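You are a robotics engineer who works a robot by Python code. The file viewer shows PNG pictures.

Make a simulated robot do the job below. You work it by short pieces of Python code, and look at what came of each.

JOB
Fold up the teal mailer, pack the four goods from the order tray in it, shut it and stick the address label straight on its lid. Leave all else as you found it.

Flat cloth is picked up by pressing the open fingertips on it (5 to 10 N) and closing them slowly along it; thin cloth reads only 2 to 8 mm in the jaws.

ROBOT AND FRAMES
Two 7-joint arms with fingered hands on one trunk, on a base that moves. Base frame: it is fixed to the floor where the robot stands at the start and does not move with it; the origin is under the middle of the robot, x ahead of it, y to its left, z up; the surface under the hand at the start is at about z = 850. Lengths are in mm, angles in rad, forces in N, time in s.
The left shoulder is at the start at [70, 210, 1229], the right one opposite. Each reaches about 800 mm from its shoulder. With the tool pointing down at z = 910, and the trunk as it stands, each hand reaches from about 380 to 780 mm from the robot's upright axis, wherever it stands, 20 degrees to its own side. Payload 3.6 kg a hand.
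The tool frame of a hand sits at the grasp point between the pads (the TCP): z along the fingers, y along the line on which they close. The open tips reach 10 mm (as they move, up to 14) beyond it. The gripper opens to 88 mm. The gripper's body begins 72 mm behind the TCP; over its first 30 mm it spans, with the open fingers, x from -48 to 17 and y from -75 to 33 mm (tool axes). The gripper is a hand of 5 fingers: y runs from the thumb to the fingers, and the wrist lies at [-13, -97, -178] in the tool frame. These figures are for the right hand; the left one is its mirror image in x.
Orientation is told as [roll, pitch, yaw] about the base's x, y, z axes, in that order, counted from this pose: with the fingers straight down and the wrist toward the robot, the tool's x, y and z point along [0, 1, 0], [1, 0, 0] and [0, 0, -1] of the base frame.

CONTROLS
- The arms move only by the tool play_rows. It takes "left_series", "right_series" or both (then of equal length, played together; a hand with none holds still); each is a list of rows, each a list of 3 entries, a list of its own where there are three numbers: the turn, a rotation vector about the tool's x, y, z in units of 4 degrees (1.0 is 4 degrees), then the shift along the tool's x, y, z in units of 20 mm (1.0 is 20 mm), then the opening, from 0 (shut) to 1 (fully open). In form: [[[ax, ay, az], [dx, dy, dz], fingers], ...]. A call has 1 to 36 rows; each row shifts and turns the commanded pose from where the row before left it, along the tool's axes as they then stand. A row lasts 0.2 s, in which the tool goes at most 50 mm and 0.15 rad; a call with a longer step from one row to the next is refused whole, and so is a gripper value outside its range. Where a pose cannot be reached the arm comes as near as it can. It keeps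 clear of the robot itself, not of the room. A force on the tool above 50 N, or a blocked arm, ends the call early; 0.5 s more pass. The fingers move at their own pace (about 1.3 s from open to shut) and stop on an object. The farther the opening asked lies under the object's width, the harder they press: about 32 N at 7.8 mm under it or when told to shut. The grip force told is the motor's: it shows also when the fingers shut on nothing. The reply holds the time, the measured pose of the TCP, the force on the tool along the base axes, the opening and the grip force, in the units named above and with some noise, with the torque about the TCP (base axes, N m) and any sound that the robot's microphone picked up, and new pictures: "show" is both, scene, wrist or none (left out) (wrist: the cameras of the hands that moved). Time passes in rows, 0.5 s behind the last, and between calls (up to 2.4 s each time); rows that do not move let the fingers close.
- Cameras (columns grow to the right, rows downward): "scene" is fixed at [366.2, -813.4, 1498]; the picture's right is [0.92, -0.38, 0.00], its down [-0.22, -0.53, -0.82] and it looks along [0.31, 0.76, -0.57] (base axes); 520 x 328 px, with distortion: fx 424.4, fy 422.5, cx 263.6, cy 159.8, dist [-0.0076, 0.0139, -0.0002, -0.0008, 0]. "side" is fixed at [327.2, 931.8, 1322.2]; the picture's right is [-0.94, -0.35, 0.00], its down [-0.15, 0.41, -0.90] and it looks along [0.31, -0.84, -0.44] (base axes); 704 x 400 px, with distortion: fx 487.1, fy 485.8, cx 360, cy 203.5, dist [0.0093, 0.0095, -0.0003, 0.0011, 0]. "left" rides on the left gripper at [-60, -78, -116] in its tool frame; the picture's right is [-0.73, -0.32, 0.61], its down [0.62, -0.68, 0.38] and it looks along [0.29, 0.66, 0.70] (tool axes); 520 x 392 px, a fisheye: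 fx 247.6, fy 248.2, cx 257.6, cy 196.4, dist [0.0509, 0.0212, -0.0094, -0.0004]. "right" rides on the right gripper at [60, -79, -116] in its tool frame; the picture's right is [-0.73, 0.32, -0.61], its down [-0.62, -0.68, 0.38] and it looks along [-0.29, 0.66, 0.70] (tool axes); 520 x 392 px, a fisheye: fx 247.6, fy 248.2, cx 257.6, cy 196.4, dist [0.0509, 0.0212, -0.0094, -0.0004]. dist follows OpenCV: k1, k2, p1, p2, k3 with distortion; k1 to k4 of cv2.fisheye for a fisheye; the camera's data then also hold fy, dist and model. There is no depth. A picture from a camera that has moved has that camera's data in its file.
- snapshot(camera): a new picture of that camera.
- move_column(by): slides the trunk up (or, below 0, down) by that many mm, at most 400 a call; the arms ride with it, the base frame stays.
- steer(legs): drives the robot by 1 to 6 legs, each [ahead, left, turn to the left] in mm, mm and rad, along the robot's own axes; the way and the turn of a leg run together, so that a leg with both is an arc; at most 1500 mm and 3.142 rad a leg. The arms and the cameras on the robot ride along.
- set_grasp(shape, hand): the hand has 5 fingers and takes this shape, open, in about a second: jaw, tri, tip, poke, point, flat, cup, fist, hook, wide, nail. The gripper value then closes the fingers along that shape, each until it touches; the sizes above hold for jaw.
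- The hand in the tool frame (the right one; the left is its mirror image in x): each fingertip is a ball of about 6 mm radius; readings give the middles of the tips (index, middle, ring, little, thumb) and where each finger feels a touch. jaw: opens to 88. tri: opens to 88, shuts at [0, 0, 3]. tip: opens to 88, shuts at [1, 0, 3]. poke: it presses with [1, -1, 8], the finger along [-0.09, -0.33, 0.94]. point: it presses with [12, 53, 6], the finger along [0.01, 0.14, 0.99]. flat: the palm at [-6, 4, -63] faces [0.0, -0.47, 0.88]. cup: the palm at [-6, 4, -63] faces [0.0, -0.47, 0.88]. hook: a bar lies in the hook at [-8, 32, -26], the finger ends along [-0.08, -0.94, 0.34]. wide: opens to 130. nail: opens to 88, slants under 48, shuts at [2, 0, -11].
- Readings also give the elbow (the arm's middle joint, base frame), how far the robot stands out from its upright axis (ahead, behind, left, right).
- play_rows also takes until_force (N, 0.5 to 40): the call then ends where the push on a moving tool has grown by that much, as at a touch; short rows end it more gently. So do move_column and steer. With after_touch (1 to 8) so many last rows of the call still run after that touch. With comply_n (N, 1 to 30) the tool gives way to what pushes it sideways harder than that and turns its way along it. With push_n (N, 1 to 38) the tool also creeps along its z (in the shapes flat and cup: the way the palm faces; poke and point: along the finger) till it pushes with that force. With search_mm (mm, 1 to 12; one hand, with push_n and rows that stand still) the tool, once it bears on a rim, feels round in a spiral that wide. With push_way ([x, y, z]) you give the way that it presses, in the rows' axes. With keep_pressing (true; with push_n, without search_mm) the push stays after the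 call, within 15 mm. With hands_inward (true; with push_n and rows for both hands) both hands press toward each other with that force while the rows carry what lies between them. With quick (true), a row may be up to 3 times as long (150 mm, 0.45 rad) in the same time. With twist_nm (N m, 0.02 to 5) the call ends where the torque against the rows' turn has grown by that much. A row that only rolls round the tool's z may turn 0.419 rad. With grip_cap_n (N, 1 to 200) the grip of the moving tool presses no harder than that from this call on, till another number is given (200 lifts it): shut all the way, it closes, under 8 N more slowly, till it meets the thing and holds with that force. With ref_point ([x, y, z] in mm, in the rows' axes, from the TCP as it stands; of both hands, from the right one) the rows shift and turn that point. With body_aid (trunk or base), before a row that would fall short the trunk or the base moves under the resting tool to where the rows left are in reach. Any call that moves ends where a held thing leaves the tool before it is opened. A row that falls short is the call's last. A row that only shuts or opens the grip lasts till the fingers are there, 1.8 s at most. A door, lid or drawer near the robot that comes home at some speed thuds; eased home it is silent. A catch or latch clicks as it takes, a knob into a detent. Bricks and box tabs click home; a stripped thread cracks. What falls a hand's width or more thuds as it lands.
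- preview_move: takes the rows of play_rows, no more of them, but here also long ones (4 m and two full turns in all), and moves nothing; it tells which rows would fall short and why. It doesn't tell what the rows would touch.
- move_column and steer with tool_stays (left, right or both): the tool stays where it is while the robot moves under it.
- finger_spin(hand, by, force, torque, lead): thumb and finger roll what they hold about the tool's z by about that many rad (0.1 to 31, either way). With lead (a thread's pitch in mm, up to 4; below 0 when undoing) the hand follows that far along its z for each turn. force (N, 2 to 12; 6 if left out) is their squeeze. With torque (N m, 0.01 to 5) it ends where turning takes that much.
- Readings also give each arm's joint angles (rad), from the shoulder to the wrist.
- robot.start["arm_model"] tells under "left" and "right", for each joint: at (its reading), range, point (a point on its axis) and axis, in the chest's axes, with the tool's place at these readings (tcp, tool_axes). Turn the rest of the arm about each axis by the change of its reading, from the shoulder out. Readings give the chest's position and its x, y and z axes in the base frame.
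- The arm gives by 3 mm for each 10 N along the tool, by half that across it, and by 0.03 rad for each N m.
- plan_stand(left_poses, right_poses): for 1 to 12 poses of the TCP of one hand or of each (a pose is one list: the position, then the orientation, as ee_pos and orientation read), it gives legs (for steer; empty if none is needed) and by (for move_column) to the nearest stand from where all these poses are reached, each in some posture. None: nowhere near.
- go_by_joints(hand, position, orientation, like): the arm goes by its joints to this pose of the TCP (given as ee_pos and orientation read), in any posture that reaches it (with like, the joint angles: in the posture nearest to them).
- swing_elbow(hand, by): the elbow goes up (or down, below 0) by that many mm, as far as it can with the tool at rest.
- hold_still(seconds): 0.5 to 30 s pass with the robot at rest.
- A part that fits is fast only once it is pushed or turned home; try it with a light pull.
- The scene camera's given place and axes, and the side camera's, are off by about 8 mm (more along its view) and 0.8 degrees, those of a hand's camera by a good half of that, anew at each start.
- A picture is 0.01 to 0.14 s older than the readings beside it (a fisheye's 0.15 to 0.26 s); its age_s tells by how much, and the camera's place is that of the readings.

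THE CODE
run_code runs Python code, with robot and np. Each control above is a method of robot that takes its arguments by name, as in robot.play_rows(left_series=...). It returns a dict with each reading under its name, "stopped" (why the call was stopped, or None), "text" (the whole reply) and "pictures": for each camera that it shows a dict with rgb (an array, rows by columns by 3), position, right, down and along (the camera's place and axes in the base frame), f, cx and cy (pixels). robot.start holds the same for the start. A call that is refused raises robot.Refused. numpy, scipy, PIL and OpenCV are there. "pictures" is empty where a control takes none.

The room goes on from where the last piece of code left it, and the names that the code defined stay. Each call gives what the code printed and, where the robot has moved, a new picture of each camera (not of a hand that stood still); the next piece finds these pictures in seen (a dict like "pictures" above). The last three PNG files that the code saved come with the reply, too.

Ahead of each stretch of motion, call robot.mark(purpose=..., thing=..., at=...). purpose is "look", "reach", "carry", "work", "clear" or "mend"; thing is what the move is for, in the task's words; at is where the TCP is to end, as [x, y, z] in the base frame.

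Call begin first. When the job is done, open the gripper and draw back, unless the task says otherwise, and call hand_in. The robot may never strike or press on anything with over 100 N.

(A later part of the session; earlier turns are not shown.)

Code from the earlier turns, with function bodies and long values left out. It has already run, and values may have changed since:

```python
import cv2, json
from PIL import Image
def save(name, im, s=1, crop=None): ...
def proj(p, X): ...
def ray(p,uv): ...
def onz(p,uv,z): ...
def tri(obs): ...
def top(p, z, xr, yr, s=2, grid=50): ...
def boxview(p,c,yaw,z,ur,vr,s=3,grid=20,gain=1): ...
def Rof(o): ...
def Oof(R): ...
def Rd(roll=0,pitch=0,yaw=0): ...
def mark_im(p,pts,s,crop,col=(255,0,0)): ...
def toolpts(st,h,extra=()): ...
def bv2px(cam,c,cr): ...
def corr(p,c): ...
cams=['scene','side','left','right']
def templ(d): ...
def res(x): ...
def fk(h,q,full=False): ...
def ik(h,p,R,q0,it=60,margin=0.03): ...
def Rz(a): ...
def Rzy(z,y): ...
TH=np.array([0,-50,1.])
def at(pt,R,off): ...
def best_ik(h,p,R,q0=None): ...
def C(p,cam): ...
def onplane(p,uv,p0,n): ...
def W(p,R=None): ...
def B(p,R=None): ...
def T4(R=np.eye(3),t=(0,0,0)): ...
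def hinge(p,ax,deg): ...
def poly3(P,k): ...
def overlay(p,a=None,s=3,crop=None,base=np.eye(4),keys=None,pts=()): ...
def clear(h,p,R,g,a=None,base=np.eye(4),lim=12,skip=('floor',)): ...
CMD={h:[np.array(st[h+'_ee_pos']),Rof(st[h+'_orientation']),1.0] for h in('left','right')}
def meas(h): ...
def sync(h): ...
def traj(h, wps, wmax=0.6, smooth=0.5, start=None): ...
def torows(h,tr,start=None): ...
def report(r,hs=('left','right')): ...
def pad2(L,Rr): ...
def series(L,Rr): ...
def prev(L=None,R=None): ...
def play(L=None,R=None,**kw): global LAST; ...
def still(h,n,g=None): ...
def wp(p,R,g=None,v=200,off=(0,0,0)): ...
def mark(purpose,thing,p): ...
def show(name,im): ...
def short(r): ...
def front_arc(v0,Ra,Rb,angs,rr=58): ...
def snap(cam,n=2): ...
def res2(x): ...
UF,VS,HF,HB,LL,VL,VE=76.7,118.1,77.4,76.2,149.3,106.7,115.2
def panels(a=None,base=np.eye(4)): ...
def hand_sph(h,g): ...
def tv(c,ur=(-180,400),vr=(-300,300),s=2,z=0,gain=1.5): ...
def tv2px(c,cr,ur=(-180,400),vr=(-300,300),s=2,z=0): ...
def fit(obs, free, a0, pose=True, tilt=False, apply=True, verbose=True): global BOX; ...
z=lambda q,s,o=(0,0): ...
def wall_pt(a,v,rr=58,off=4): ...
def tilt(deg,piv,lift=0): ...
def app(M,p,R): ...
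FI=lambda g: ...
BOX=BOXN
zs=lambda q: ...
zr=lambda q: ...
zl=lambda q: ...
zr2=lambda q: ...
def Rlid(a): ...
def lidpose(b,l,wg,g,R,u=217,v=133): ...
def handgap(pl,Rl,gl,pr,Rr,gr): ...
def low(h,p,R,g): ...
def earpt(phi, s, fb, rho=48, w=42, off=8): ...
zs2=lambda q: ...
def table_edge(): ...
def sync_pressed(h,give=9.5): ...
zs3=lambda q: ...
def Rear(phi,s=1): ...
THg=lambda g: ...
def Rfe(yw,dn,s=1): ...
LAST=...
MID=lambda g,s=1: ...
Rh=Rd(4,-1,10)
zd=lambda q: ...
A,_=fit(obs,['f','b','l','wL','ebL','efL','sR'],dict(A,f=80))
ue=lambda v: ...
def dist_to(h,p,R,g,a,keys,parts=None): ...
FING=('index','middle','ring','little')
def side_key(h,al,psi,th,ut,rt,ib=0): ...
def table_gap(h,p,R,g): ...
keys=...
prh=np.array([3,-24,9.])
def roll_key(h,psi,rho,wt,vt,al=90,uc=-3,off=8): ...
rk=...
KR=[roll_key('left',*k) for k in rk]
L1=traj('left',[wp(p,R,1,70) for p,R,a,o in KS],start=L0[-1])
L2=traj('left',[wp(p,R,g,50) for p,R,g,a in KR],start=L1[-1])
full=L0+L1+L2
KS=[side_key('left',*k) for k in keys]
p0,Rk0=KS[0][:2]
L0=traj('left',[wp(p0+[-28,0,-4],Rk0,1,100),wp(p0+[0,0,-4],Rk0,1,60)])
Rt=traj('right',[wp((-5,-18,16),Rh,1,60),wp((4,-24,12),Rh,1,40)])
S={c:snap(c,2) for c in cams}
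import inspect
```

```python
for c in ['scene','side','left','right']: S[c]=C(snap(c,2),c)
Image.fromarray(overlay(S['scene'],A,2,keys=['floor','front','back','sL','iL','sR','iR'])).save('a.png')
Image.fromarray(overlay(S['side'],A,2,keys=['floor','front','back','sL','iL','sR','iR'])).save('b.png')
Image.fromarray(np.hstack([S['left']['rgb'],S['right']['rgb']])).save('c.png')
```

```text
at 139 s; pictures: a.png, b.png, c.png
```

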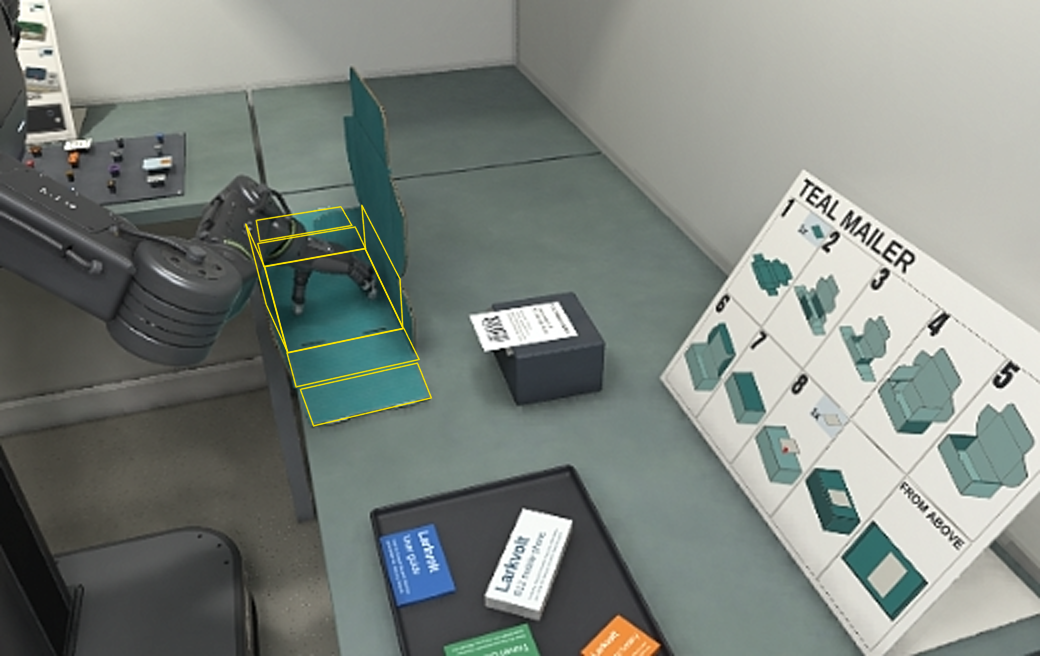

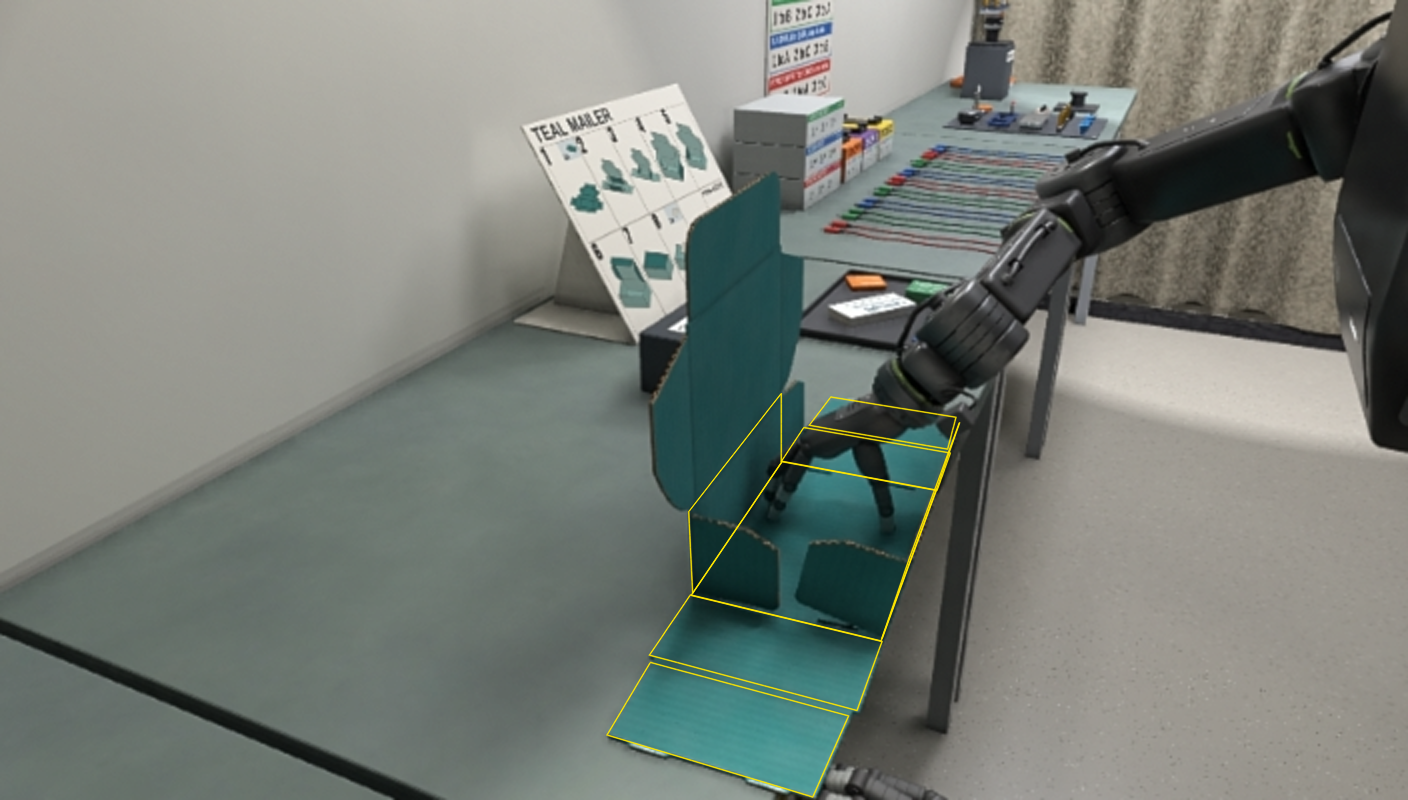

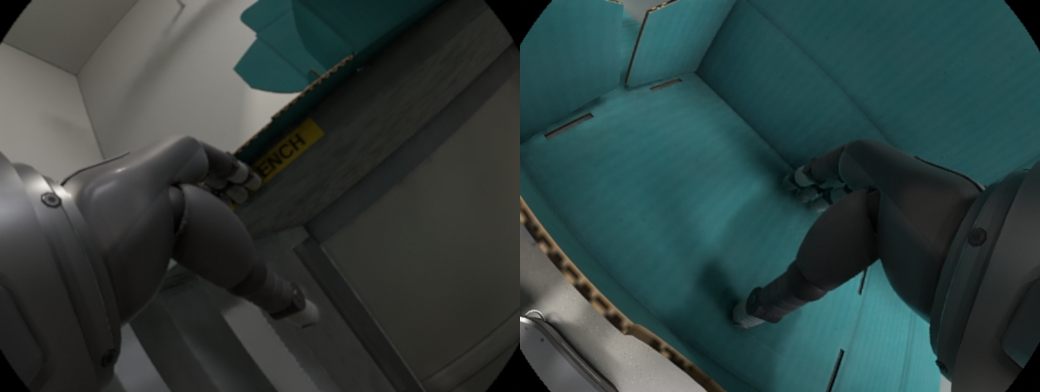

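```python
L1=traj('left',[wp(p,R,1,70) for p,R,a,o in KS])
print(len(L1))
k=int(np.argmin([np.linalg.norm(B(r[0])-KS[4][0]) for r in L1]))+1
mark('work','left side wall of the mailer',L1[-1][0])
r=play(L1[:k],None)
for c in ['scene','side','right','left']: S[c]=C(snap(c,1),c)
a_=KS[4][2]
Image.fromarray(overlay(S['side'],a_,3,crop=(250,150,550,400),keys=['floor','front','back','sL','iL'])).save('b.png')
Image.fromarray(np.hstack([S['left']['rgb'],S['right']['rgb']])).save('c.png')
```

```text
18
t 141.2 stopped: stopped in row 8 (left hand): the arm was blocked (hand on something outside); the commanded pose is now the measured one
  left B [-75.  248.4   5.3] [ -0.9 -58.6 -30. ] err [-17.1   4.6 -42.1] 19.9 F [-0.1  1.2 -0.9] w 85.1 gf 0.1 q [-0.69  0.58 -0.01  1.88 -0.02  0.59  0.46]
  * left_touch [None, [6.3, 59.9, -34.6], None, None, None]
  * right_touch [None, [-12.0, 53.2, 9.8], None, None, [-0.3, -51.1, 6.1]]
  * the left wrist leant on something, up to 32 N 
  * stops so far 1
  * stopped in row 8 (left hand) the arm was blocked (hand on something outside); the commanded pose is now the measured one
at 141 s; pictures: scene, left, side, b.png, c.png
```

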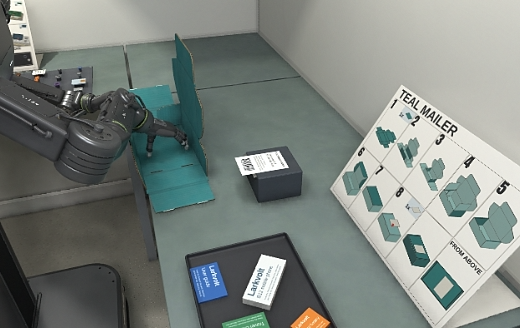

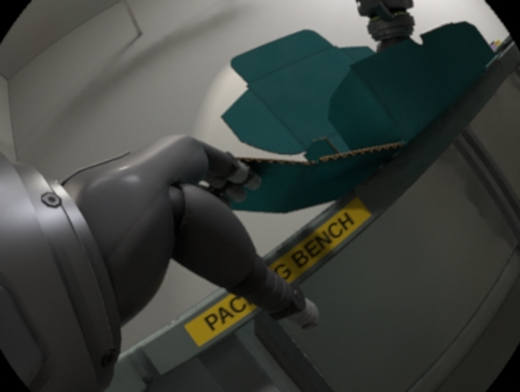

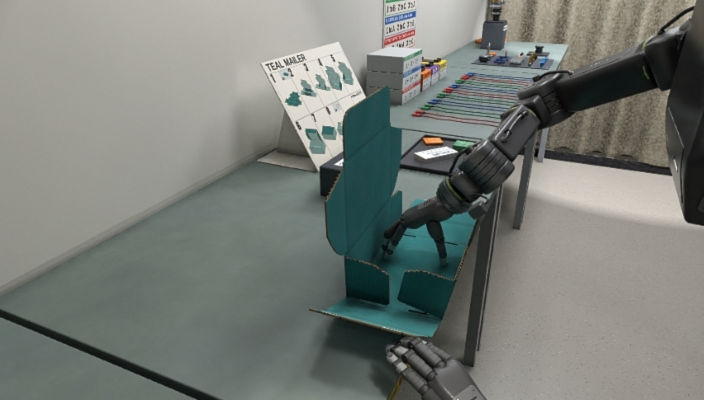

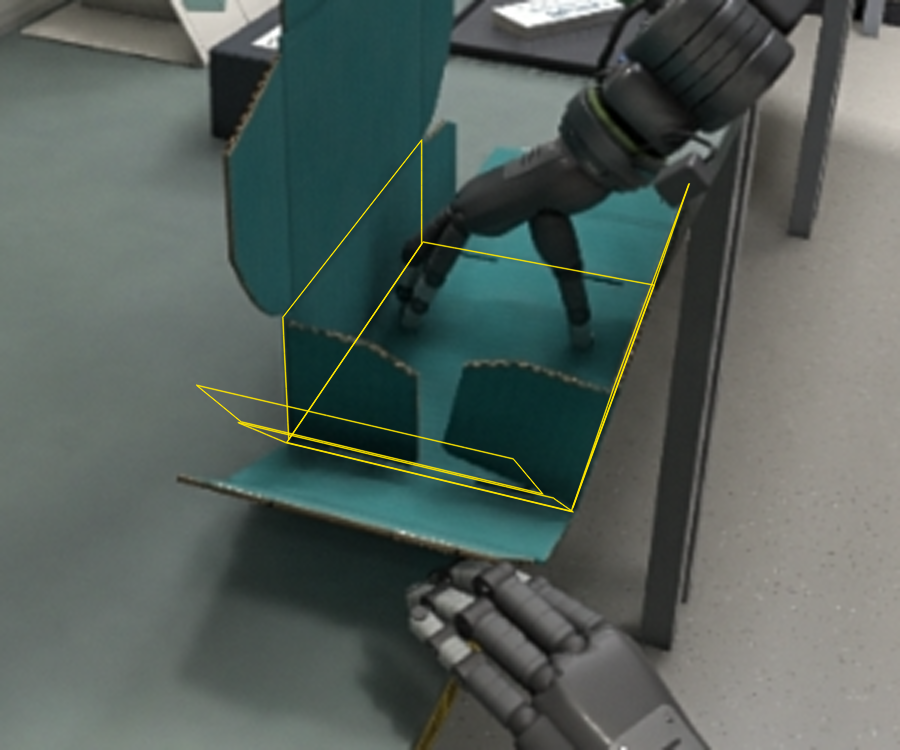

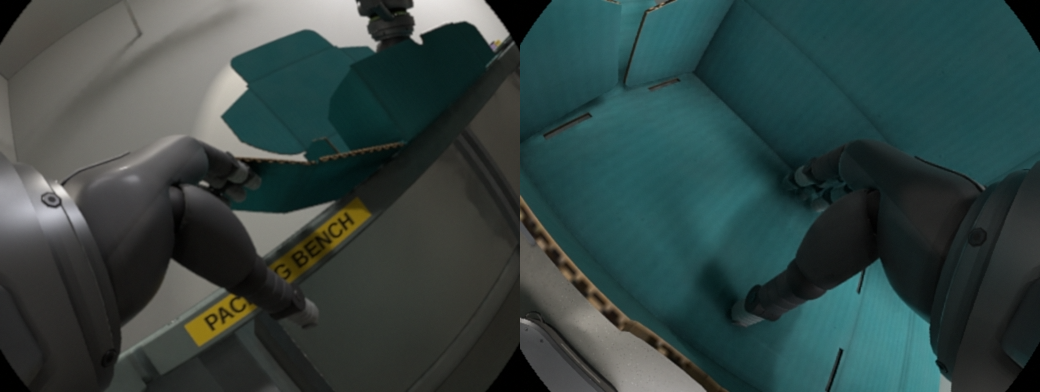

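```python
print(LAST['text'])
sync('left')
p,R=meas('left');wr=p+R@np.array([13,-97,-178.]);print('wrist',wr,'elbow',LAST.get('left_elbow'))
S['scene']=C(snap('scene',4),'scene')
Image.fromarray(mark_im(S['scene'],[wr],5,(0,20,200,200))).save('a.png')
for q in [(0,113),(60,105),(125,97),(130,95)]: print(q,onz(S['scene'],q,850.8))
```

```text
time_s: 141.2
left_ee_pos: [423.4, 476.2, 858.1]
left_orientation: [-0.015, -1.023, -0.532]
left_force: [-0.1, 1.2, -0.9]
left_ft_torque: [-0.04, -0.02, 0.02]
left_grip_width: 85.1
left_grasp_force: 0.1
left_shape: jaw
left_fingertips: [[-4.7, 48.9, 1.6], [9.9, 49.9, 3.3], [23.4, 50.3, -0.5], [35.9, 47.9, -15.8], [0.4, -50.3, 0.7]]
left_touch: [-, [6.3, 59.9, -34.6], -, -, -]
left_joint angles: [-0.691, 0.579, -0.009, 1.878, -0.023, 0.59, 0.463]
left_elbow: [7.8, 649.7, 1012.8]
right_ee_pos: [496.7, 201.7, 862.8]
right_orientation: [0.067, -0.044, 0.158]
right_force: [-1.5, -0.6, 4.1]
right_ft_torque: [-0.04, -0.04, -0.01]
right_grip_width: 82.3
right_grasp_force: 0.0
right_shape: jaw
right_fingertips: [[4.0, 49.6, 1.4], [-8.2, 51.4, 4.6], [-24.0, 49.7, 0.8], [-36.5, 47.3, -15.8], [0.4, -52.2, 0.7]]
right_touch: [-, [-12.0, 53.2, 9.8], -, -, [-0.3, -51.1, 6.1]]
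right_joint angles: [1.03, 0.586, -1.634, 1.995, 0.337, -1.197, 1.417]
right_elbow: [320.4, -113.6, 1086.1]
left joints allow a turn about the tool's z of: [3.491, -1.222]
the left wrist leant on something, up to 32 N
trunk travel left (down, up): [-764.0, 176.0]
robot x, y, heading: [52.2, 265.4, -0.084]
stands out: [517.0, 267.0, 446.0, 418.0]
chest position: [48.5, 264.9, 1227.9]
chest axes: [[0.9967, -0.0816, 0.0007], [0.0816, 0.9967, 0.0015], [-0.0008, -0.0014, 1.0]]
stops so far: 1
stopped in row 8 (left hand): the arm was blocked (hand on something outside); the commanded pose is now the measured one
wrist [257.02 592.32 867.89] elbow [7.8, 649.7, 1012.8]
(0, 113) [[ 40.11 636.06 850.8 ]]
(60, 105) [[221.49 626.57 850.8 ]]
(125, 97) [[432.88 609.57 850.8 ]]
(130, 95) [[451.28 619.69 850.8 ]]
at 141 s; pictures: a.png
```

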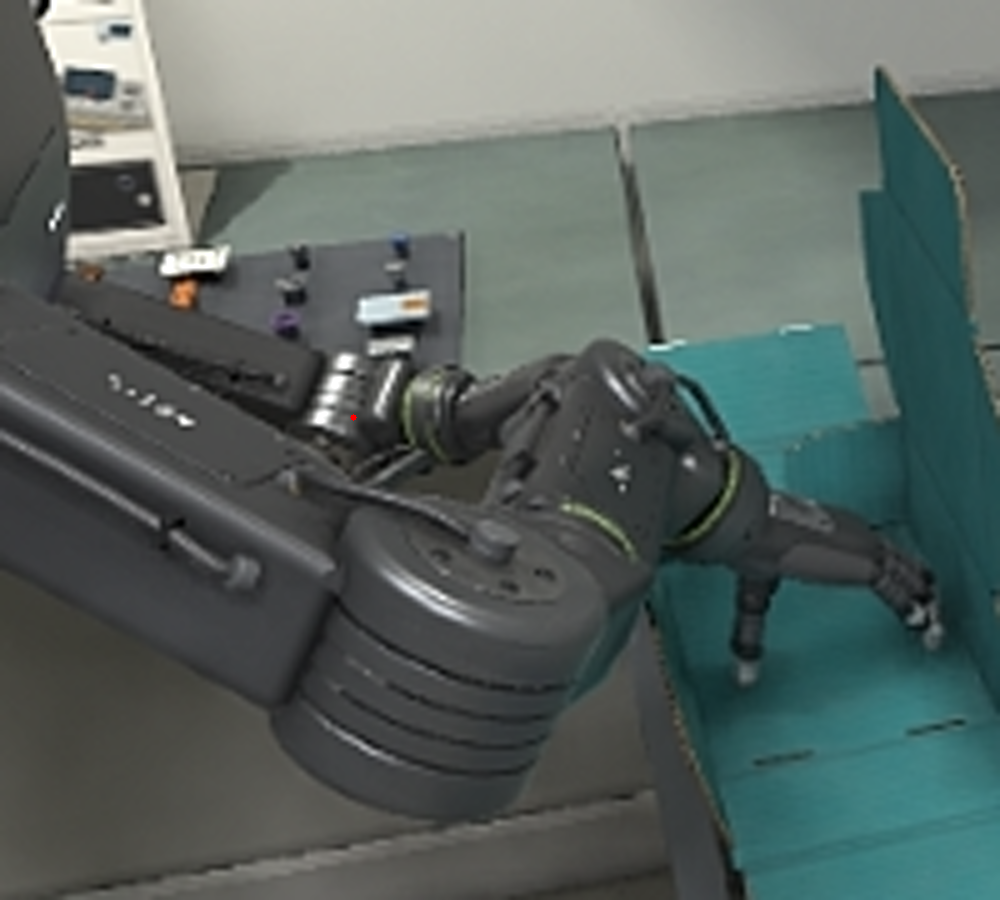

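```python
p=S['scene']
for n_,q in dict(matFR=(92.5,97.5),matBR=(92.5,66),matFL=(15,102),p1=(78,91),p2=(55,95),p3=(35,90),p4=(79,84)).items(): print(n_,onz(p,q,853).round(0),B(onz(p,q,853)[0]).round(0))
p0=robot.start['pictures']['scene']
Image.fromarray(np.hstack([cv2.resize(p0['rgb'][40:130,0:140],None,fx=5,fy=5,interpolation=cv2.INTER_CUBIC),cv2.resize(p['rgb'][40:130,0:140],None,fx=5,fy=5,interpolation=cv2.INTER_CUBIC)])).save('a.png')
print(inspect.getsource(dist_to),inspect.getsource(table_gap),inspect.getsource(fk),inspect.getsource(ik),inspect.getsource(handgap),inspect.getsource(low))
```

```text
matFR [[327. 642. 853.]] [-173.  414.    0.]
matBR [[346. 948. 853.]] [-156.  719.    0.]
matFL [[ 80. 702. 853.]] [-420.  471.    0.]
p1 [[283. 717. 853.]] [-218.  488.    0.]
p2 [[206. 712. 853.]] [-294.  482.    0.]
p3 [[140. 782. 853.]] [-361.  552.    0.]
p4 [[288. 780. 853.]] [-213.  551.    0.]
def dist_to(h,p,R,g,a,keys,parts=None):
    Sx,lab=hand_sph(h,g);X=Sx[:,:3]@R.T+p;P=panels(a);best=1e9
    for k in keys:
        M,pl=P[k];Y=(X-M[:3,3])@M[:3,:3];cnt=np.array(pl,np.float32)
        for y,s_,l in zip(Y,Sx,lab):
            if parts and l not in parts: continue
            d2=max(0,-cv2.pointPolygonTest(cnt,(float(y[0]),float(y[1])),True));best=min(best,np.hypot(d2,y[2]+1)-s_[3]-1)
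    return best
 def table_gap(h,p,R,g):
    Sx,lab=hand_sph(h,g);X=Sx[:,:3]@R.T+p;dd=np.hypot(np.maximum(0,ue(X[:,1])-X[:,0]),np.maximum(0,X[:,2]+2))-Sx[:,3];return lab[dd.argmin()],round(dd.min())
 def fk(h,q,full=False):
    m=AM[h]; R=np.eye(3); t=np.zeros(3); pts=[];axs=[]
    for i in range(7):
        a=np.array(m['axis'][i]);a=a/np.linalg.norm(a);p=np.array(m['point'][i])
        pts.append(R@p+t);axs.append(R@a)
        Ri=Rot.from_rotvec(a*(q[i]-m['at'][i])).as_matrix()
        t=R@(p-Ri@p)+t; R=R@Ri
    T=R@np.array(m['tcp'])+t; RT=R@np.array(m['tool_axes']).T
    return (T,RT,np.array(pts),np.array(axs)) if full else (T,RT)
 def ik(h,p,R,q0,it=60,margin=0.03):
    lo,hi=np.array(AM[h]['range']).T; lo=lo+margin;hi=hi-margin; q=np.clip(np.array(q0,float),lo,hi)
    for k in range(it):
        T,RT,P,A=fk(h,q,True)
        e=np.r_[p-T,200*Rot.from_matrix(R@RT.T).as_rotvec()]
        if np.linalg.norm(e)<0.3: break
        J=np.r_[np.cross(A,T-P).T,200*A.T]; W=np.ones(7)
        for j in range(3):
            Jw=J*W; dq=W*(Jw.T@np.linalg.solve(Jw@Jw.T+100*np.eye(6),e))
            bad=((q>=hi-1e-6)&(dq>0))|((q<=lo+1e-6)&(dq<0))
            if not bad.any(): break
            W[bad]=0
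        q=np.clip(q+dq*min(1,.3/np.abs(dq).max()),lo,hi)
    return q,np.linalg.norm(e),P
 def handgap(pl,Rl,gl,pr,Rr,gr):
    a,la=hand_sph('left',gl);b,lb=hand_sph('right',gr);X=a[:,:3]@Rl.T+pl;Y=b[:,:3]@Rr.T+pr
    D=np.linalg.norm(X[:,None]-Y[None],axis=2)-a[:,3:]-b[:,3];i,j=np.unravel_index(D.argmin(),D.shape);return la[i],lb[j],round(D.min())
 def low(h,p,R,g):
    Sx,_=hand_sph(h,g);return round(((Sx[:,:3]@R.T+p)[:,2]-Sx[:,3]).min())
at 141 s; pictures: a.png
```

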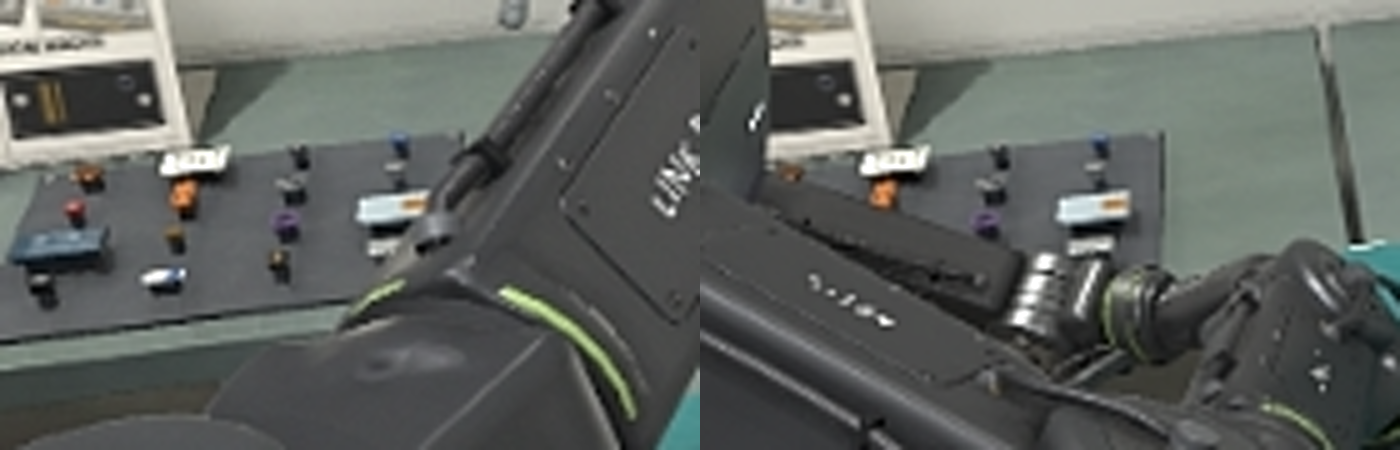

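```python
print(keys, rk)
def bench_gap(h,p,R):
    pw,Rw=W(p,R);wr=pw+Rw@np.array([13 if h=='left' else -13,-97,-178.])
    ye=636-.066*(wr[0]-40);return round(np.hypot(max(0,ye-wr[1]),max(0,wr[2]-853))),wr.round()
a_,_=fit([('side','iL',(70.2,277.5),z((178,479),3,(250,150))),('side','iL',((-70.2,277.5),(70.2,277.5)),z((400,541),3,(250,150))),('side','sL',((-77.5,VS),(-77.5,195.5)),z((555,545),3,(250,150)))],['sL','iL'],{**A,'sL':25,'iL':5},pose=False)
print(bench_gap('left',*B(*meas('left'))))
for key in [(30,22,54,-42,100,8),(42,26,48,-35,100,8),(55,42,46,-22,100,8),(68,64,46,-12,105,8),(80,82,47,-4,108,6),(90,88,48,-3,108,5)]:
    p,R,a,o=side_key('left',*key)
    print(key,p.round(),o,bench_gap('left',p,R),table_gap('left',p,R,1),clear('left',p,R,1,a,lim=8))
for p,R,a,o in KS: print(p.round(),bench_gap('left',p,R))
for p,R,g,a in KR: print(p.round(),bench_gap('left',p,R))
```

```text
[(0, 8, 62, -59.5, 132, 0), (8, 10, 63, -58, 132, 2), (18, 18, 62, -50, 132, 4), (30, 32, 58, -42, 134, 5), (42, 48, 54, -32, 136, 5), (55, 64, 50, -22, 136, 5), (68, 78, 48, -12, 135, 5), (80, 86, 48, -5, 134, 5), (90, 88, 48, -3, 132, 5)] [(25, 50, 48, 165), (48, 50, 44, 141), (70, 49, 42, 125), (90, 48, 41, 123), (110, 47, 39, 122), (130, 47, 37, 122), (150, 47, 34, 122), (165, 47, 32, 122)]
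shift [ 0.  0.  0.  0.  0. -0.] {'sL': 31.6, 'iL': 1.0} res [ 0.8  0.9 -0.6 -0. ]
(33, array([257., 592., 868.]))
(30, 22, 54, -42, 100, 8) [-75. 225.  -9.] 29.0 (83, array([243., 541., 870.])) ('middle', 25) {'iL': ('index', -0.1)}
(42, 26, 48, -35, 100, 8) [-71. 219.  17.] 27.0 (99, array([257., 546., 916.])) ('thumb', 45) {'iL': ('index', -0.4)}
(55, 42, 46, -22, 100, 8) [-55. 206.  42.] 17.0 (105, array([308., 575., 949.])) ('thumb', 26) {'stL': ('index', 6.2), 'iL': ('index', -0.4)}
(68, 64, 46, -12, 105, 8) [-36. 196.  62.] 13.5 (116, array([389., 606., 968.])) ('thumb', 21) {'iL': ('index', -0.2)}
(80, 82, 47, -4, 108, 6) [-18. 178.  72.] 9.5 (122, array([467., 601., 975.])) ('thumb', 31) {'iL': ('index', -0.1)}
(90, 88, 48, -3, 108, 5) [-13. 159.  74.] 8.0 (123, array([492., 583., 974.])) ('thumb', 32) {'iL': ('index', -0.1)}
[-86. 245. -61.] (109, array([213., 515., 790.]))
[-84. 247. -41.] (99, array([217., 525., 806.]))
[-77. 251. -20.] (68, array([233., 555., 830.]))
[-71. 253.  10.] (30, array([264., 601., 875.]))
[-60. 246.  44.] (70, array([315., 633., 923.]))
[-45. 230.  72.] (111, array([379., 642., 964.]))
[-28. 207.  89.] (136, array([443., 630., 989.]))
[-16. 180.  97.] (144, array([482., 605., 997.]))
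[-13. 157.  98.] (147, array([492., 581., 998.]))
[-12. 134.  95.] (129, array([500., 562., 975.]))
[-12. 115.  86.] (128, array([500., 543., 965.]))
[-12. 100.  77.] (140, array([500., 526., 969.]))
[-12.  96.  68.] (169, array([500., 512., 993.]))
[-12.  95.  59.] (195, array([ 500.,  497., 1014.]))
[-12.  97.  50.] (223, array([ 499.,  477., 1035.]))
[-12. 102.  41.] (244, array([ 499.,  460., 1049.]))
[-12. 106.  37.] (258, array([ 499.,  447., 1057.]))
at 141 s; pictures: none, as the robot has not moved
```

```python
KS2=[]
for key in [(38,26,53,-40,132,2),(46,28,48,-35,132,3),(56,44,46,-24,134,4),(68,68,47,-12,134,5),(80,84,48,-5,134,5),(90,88,48,-3,132,5)]:
    p,R,a,o=side_key('left',*key);KS2.append((p,R,a,o))
    print(key,p.round(),o,bench_gap('left',p,R),table_gap('left',p,R,1),clear('left',p,R,1,a,lim=8))
L1=traj('left',[wp(p,R,1,70) for p,R,a,o in KS2]);print(len(L1),[bench_gap('left',*B(r[0],r[1]))[0] for r in L1])
prev(L1)
print(B(*meas('right'))[0],B(CMD['right'][0]))
```

```text
(38, 26, 53, -40, 132, 2) [-73. 245.  24.] 27.5 (72, array([252., 574., 906.])) ('thumb', 46) {'iL': ('index', -0.3)}
(46, 28, 48, -35, 132, 3) [-70. 236.  45.] 26.5 (105, array([261., 570., 944.])) ('thumb', 47) {'iL': ('index', -0.4)}
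(56, 44, 46, -24, 134, 4) [-57. 224.  71.] 17.5 (126, array([311., 598., 977.])) ('thumb', 43) {'iL': ('index', -0.3)}
(68, 68, 47, -12, 134, 5) [-34. 206.  88.] 12.5 (138, array([404., 621., 991.])) ('thumb', 47) {'iL': ('index', -0.3)}
(80, 84, 48, -5, 134, 5) [-18. 180.  97.] 9.0 (144, array([474., 605., 997.])) ('thumb', 55) {'iL': ('index', -0.1)}
(90, 88, 48, -3, 132, 5) [-13. 157.  98.] 8.0 (147, array([492., 581., 998.])) ('thumb', 56) {'iL': ('index', -0.1)}
14 [48, 73, 93, 107, 116, 125, 129, 133, 137, 140, 142, 144, 145, 147]
preview 14 0 every row is in reach
left fingertips at the last pose, as now bent (base frame): [[482.0, 351.0, 985.0], [497.0, 350.0, 985.0], [511.0, 353.0, 987.0], [523.0, 366.0, 996.0], [485.0, 418.0, 912.0]]
[  0.7  -25.42  10.  ] [  4. -24.  12.]
at 141 s; pictures: scene, side
```

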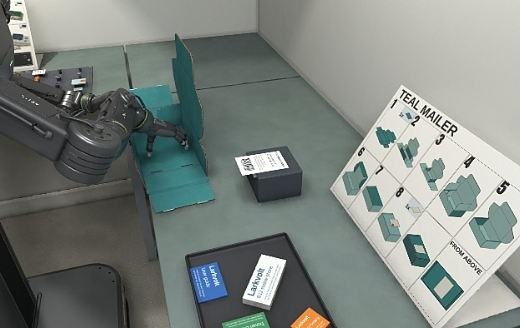

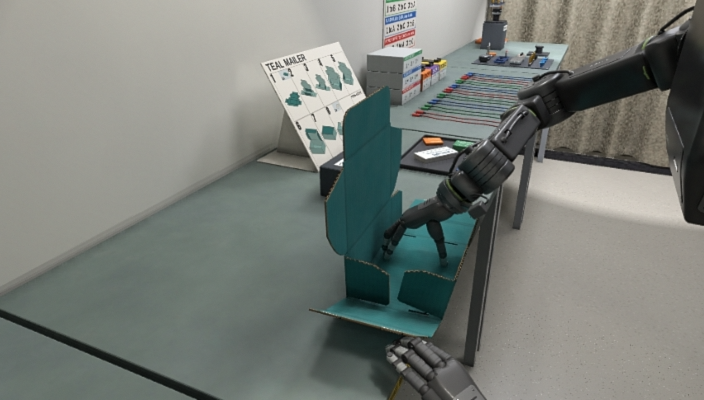

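```python
sync('right')
mark('mend','floor of the mailer (hold it down again)',CMD['right'][0])
r=play(None,still('right',4),push_n=18,keep_pressing=True)
mark('work','left side wall of the mailer',L1[-1][0])
r=play(L1,None)
print(r['right_force'])
for c in ['scene','side','right','left']: S[c]=C(snap(c,1),c)
a_=KS2[-1][2]
Image.fromarray(overlay(S['side'],a_,3,crop=(250,150,550,400),keys=['floor','front','back','sL','iL'])).save('b.png')
Image.fromarray(np.hstack([S['left']['rgb'],S['right']['rgb']])).save('c.png')
```

```text
t 142.6 stopped: None
  right B [  1.7 -23.1   7.3] [ 3.7 -2.3  9.8] err [ 1.   2.3 -2.7] 0.4 F [-3.2 -0.5 17. ] w 80.2 gf 0.0 q [ 1.03  0.58 -1.63  1.99  0.34 -1.2   1.41]
  * left_mean force [-0.14, 0.67, -0.52]
  * left_touch [None, [4.8, 59.9, -35.1], None, None, None]
  * right_mean force [-2.57, -0.25, 14.64]
  * right_still pressing with 18
  * right_touch [None, [-13.1, 54.6, 8.9], None, None, [-4.1, -55.8, 4.9]]
  * the left wrist leant on something, up to 12 N 
  * stops so far 1
t 146.7 stopped: None
  left B [-12.7 156.8  95.8] [ -0.4 -48.2 -87.4] err [ 0.6  0.1 -1.9] 0.4 F [-0.3  0.8  0. ] w 86.5 gf 0.1 q [ 0.42  1.04 -0.81  1.7  -0.47  0.95  1.34]
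  * left_touch [None, [5.8, 52.6, 8.9], None, None, None]
  * right_still pressing with 18
  * right_touch [None, [-13.3, 51.9, 9.6], None, None, [-4.2, -55.7, 5.5]]
  * the left wrist leant on something, up to 9 N 
  * stops so far 1
[-4.2, -3.9, 18.8]
at 147 s; pictures: scene, left, side, b.png, c.png
```

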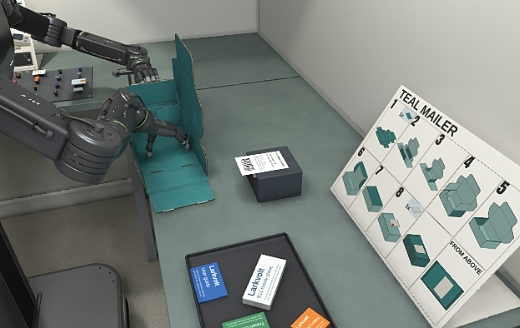

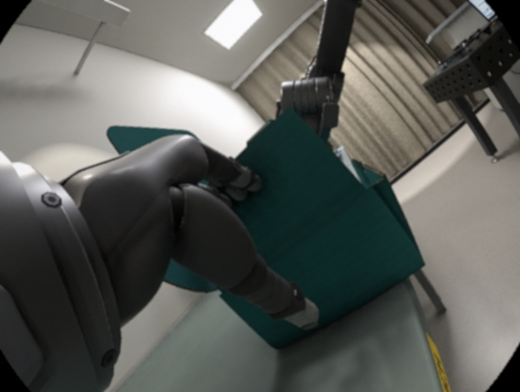

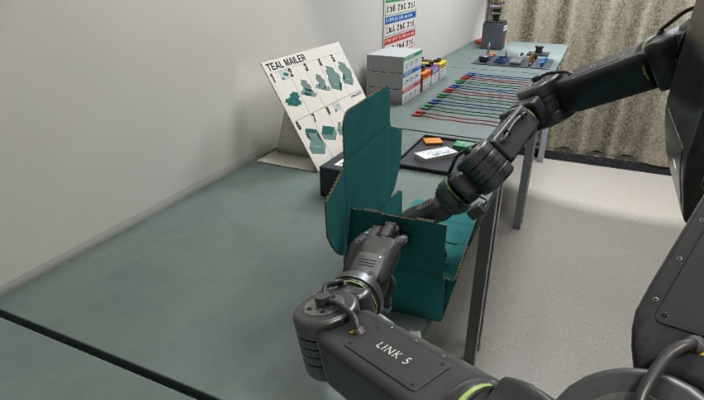

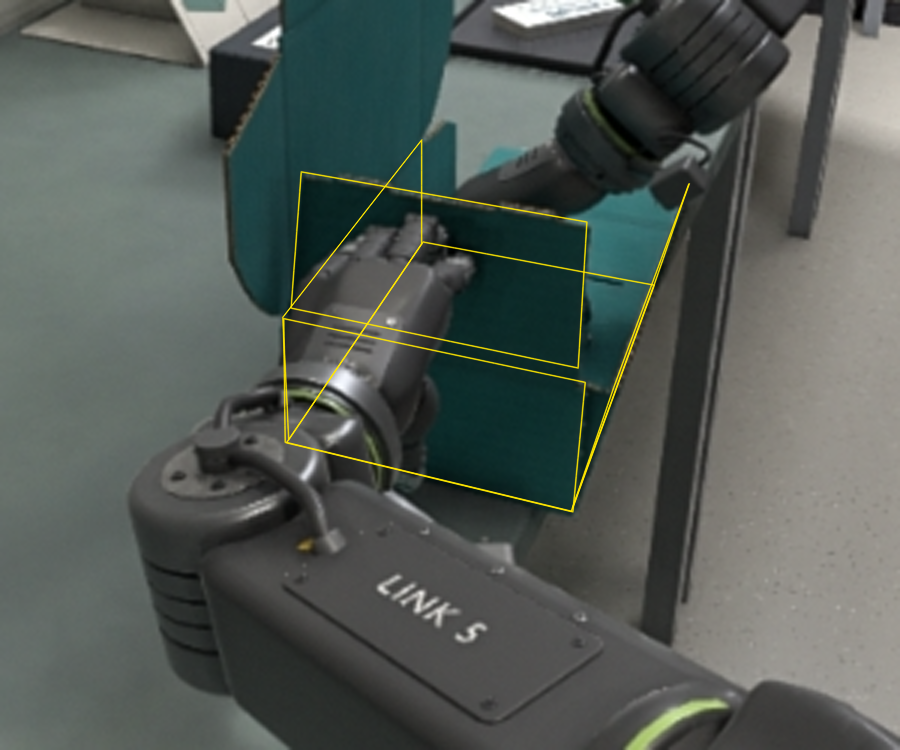

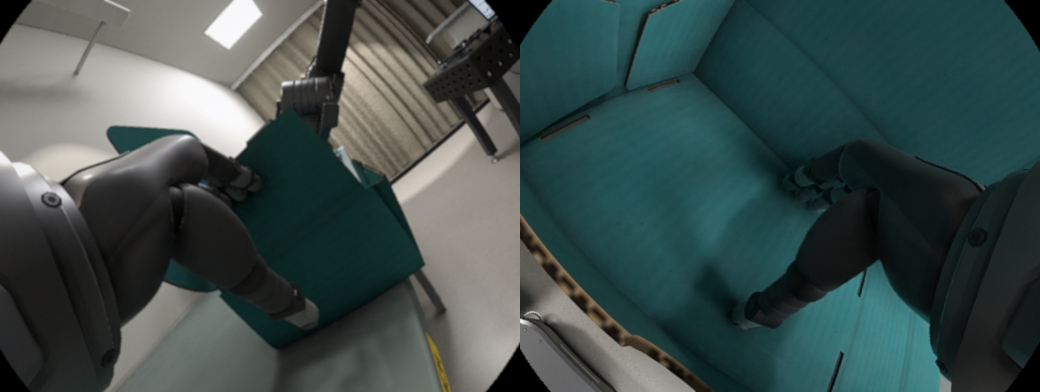

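```python
A['sL']=90
pr,Rr_=B(*meas('right'))
for p,R,g,a in KR: print(a['iL'],clear('right',pr,Rr_,1,a,lim=15),handgap(p,R,g,pr,Rr_,1),clear('left',p,R,g,a,lim=4))
L2=traj('left',[wp(p,R,g,50) for p,R,g,a in KR]);print(len(L2))
prev(L2)
```

```text
25 {'back': ('ring', 11.2)} ('index', 'cam', 96) {'iL': ('middle', -0.0)}
48 {'back': ('ring', 11.2)} ('index', 'cam', 83) {'iL': ('middle', 0.0)}
70 {'back': ('ring', 11.2)} ('index', 'cam', 77) {'sL': ('thumb', 0.2), 'iL': ('middle', 0.0)}
90 {'back': ('ring', 11.2)} ('middle', 'palm', 71) {'efL': ('thumb', 4.0), 'sL': ('thumb', -2.2), 'iL': ('middle', 0.0)}
110 {'back': ('ring', 11.2)} ('ring', 'index', 70) {'efL': ('thumb', 2.6), 'sL': ('thumb', -3.5), 'iL': ('middle', 0.0)}
130 {'back': ('ring', 11.2)} ('ring', 'index', 73) {'efL': ('thumb', 2.3), 'sL': ('thumb', -3.8), 'iL': ('middle', 0.0)}
150 {'back': ('ring', 11.2)} ('ring', 'index', 74) {'efL': ('thumb', 2.1), 'sL': ('thumb', -4.0), 'iL': ('middle', -0.0)}
165 {'back': ('ring', 11.2)} ('ring', 'index', 78) {'efL': ('thumb', 2.0), 'sL': ('thumb', -4.1), 'iL': ('middle', -0.0)}
14
preview 14 0 every row is in reach
left fingertips at the last pose, as now bent (base frame): [[481.0, 287.0, 890.0], [495.0, 285.0, 890.0], [510.0, 285.0, 893.0], [522.0, 289.0, 909.0], [487.0, 385.0, 882.0]]
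at 149 s; pictures: scene, side
```

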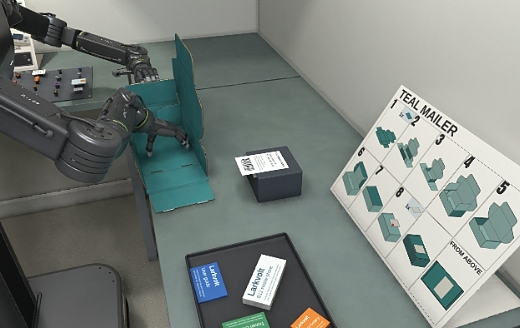

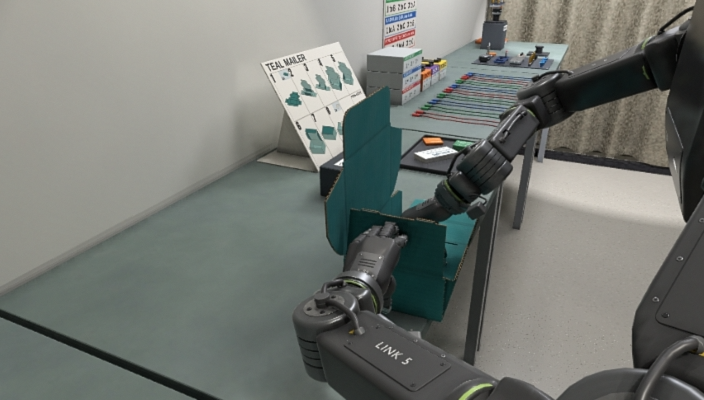

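```python
k=int(np.argmin([np.linalg.norm(B(r[0])-KR[4][0]) for r in L2]))+1
mark('work','left inner wall of the mailer',L2[-1][0])
r=play(L2[:k],None)
print(r['right_force'],r['left_fingertips'])
for c in ['scene','side','right','left']: S[c]=C(snap(c,1),c)
a_=KR[4][3]
Image.fromarray(overlay(S['side'],a_,3,crop=(250,150,550,400),keys=['floor','front','back','sL','iL'])).save('b.png')
Image.fromarray(overlay(S['scene'],a_,6,crop=(90,40,230,170),keys=['floor','sL','iL'])).save('a.png')
Image.fromarray(np.hstack([S['left']['rgb'],S['right']['rgb']])).save('c.png')
```

```text
t 152.1 stopped: None
  left B [-11.2  95.6  57.1] [ -0.2 -29.2 -89.8] err [0.8 0.1 0.1] 0.3 F [0.8 1.  4.1] w 76.6 gf 4.6 q [ 0.73  0.96 -1.16  1.78 -0.92  0.72  1.76]
  * left_touch [[-5.3, 36.4, 7.5], None, None, None, [-0.4, -31.1, 6.8]]
  * right_still pressing with 18
  * right_touch [None, [-12.0, 54.2, 10.6], None, None, [-3.3, -55.2, 6.2]]
  * stops so far 1
[-2.7, -3.9, 17.6] [[-4.9, 39.2, 5.1], [9.5, 45.4, 3.3], [23.1, 41.2, -0.2], [35.8, 42.3, -13.5], [0.0, -34.7, 4.3]]
at 153 s; pictures: scene, left, side, b.png, a.png, c.png
```

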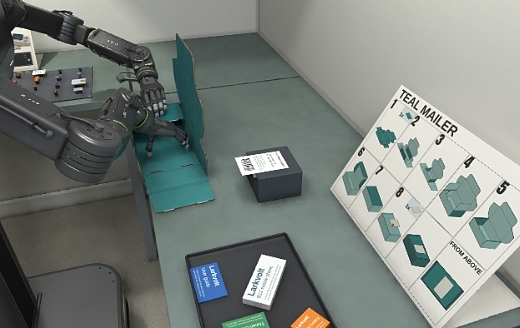

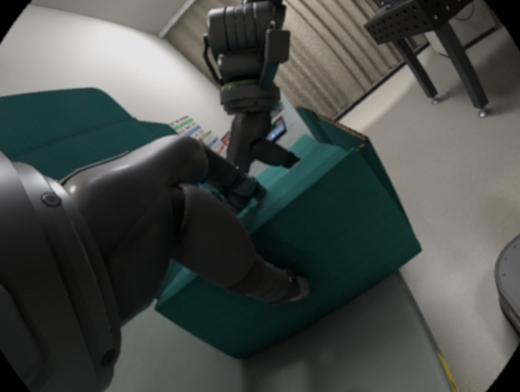

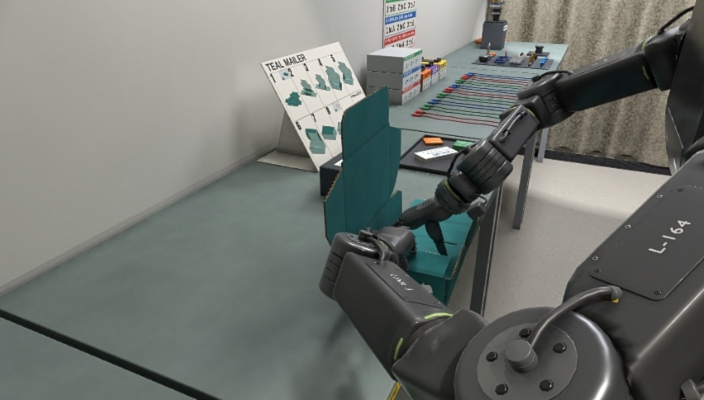

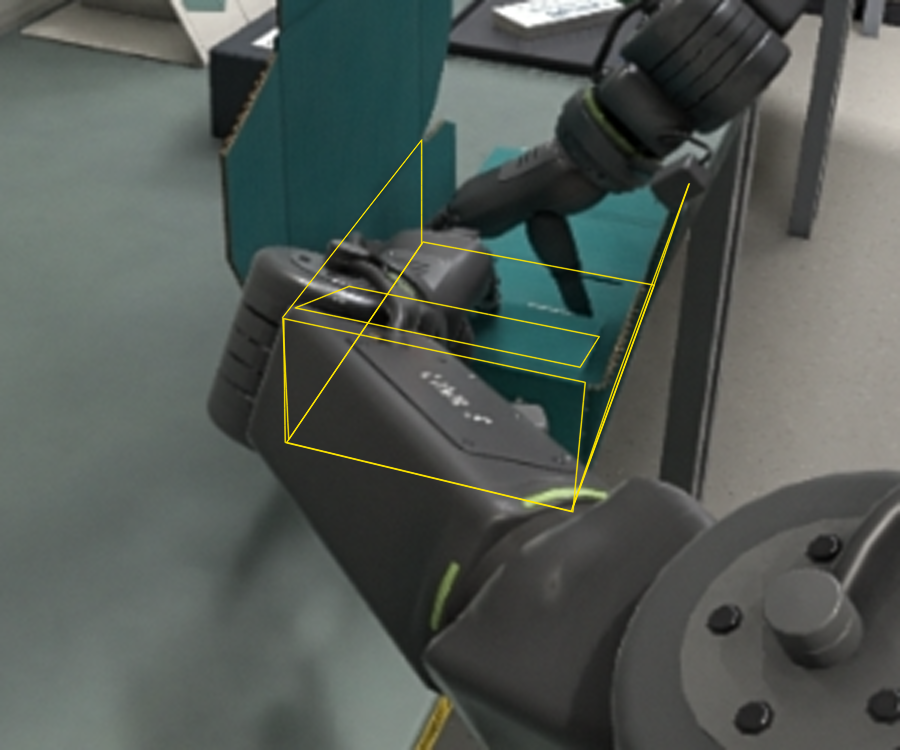

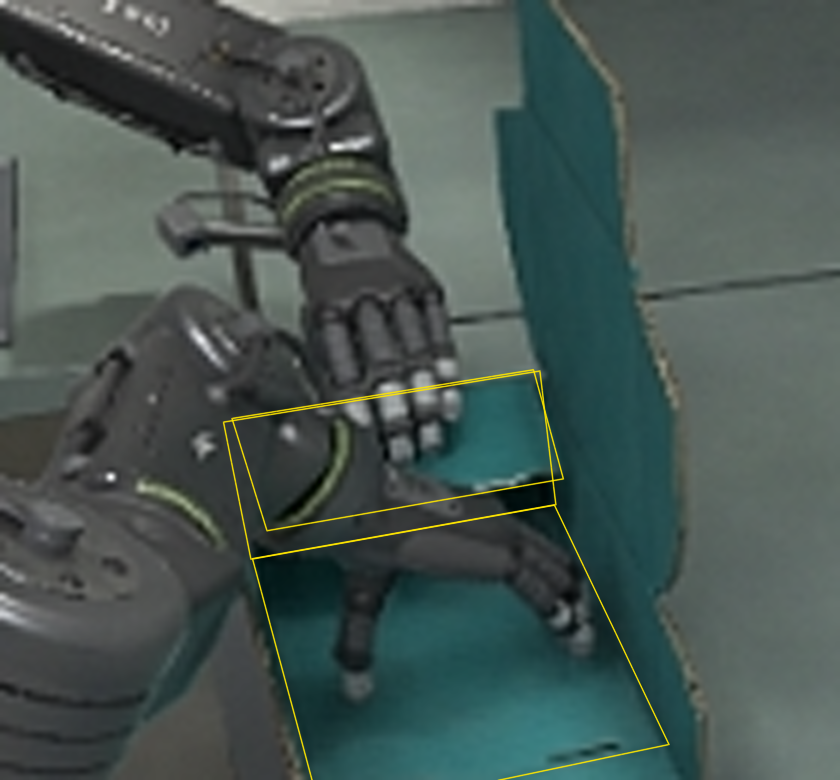

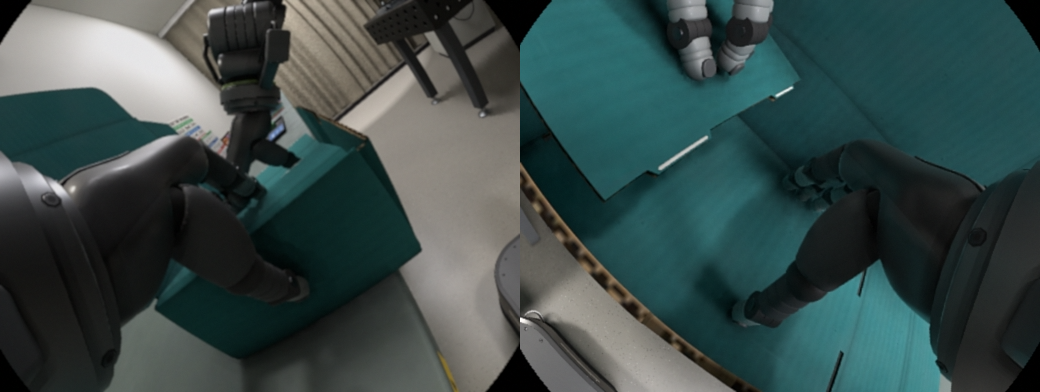

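```python
r=play(L2[k:],None,grip_cap_n=20)
print(r['right_force'],r['left_fingertips'])
for c in ['scene','side','right','left']: S[c]=C(snap(c,1),c)
a_=KR[-1][3]
Image.fromarray(overlay(S['scene'],a_,6,crop=(90,40,230,170),keys=['floor','sL','iL'])).save('a.png')
save('b.png',S['right']['rgb'],2)
```

```text
t 155.9 stopped: None
  left B [-10.7 106.7  36. ] [ -0.2  -5.9 -89.9] err [ 1.3  0.2 -0.5] 0.4 F [-1.3  0.1  1.8] w 75.4 gf 4.6 q [ 1.03  0.92 -1.45  1.86 -1.45  0.77  2.34]
  * left_touch [[-5.2, 35.1, 8.5], None, None, None, None]
  * right_still pressing with 18
  * right_touch [None, [-12.5, 52.6, 9.2], None, None, [-4.5, -54.7, 4.9]]
  * stops so far 1
[-1.6, -1.5, 16.8] [[-4.7, 38.2, 5.0], [8.8, 44.8, 3.0], [22.5, 39.6, -0.5], [36.0, 41.1, -12.0], [0.1, -33.9, 4.1]]
at 156 s; pictures: scene, left, side, a.png, b.png
```

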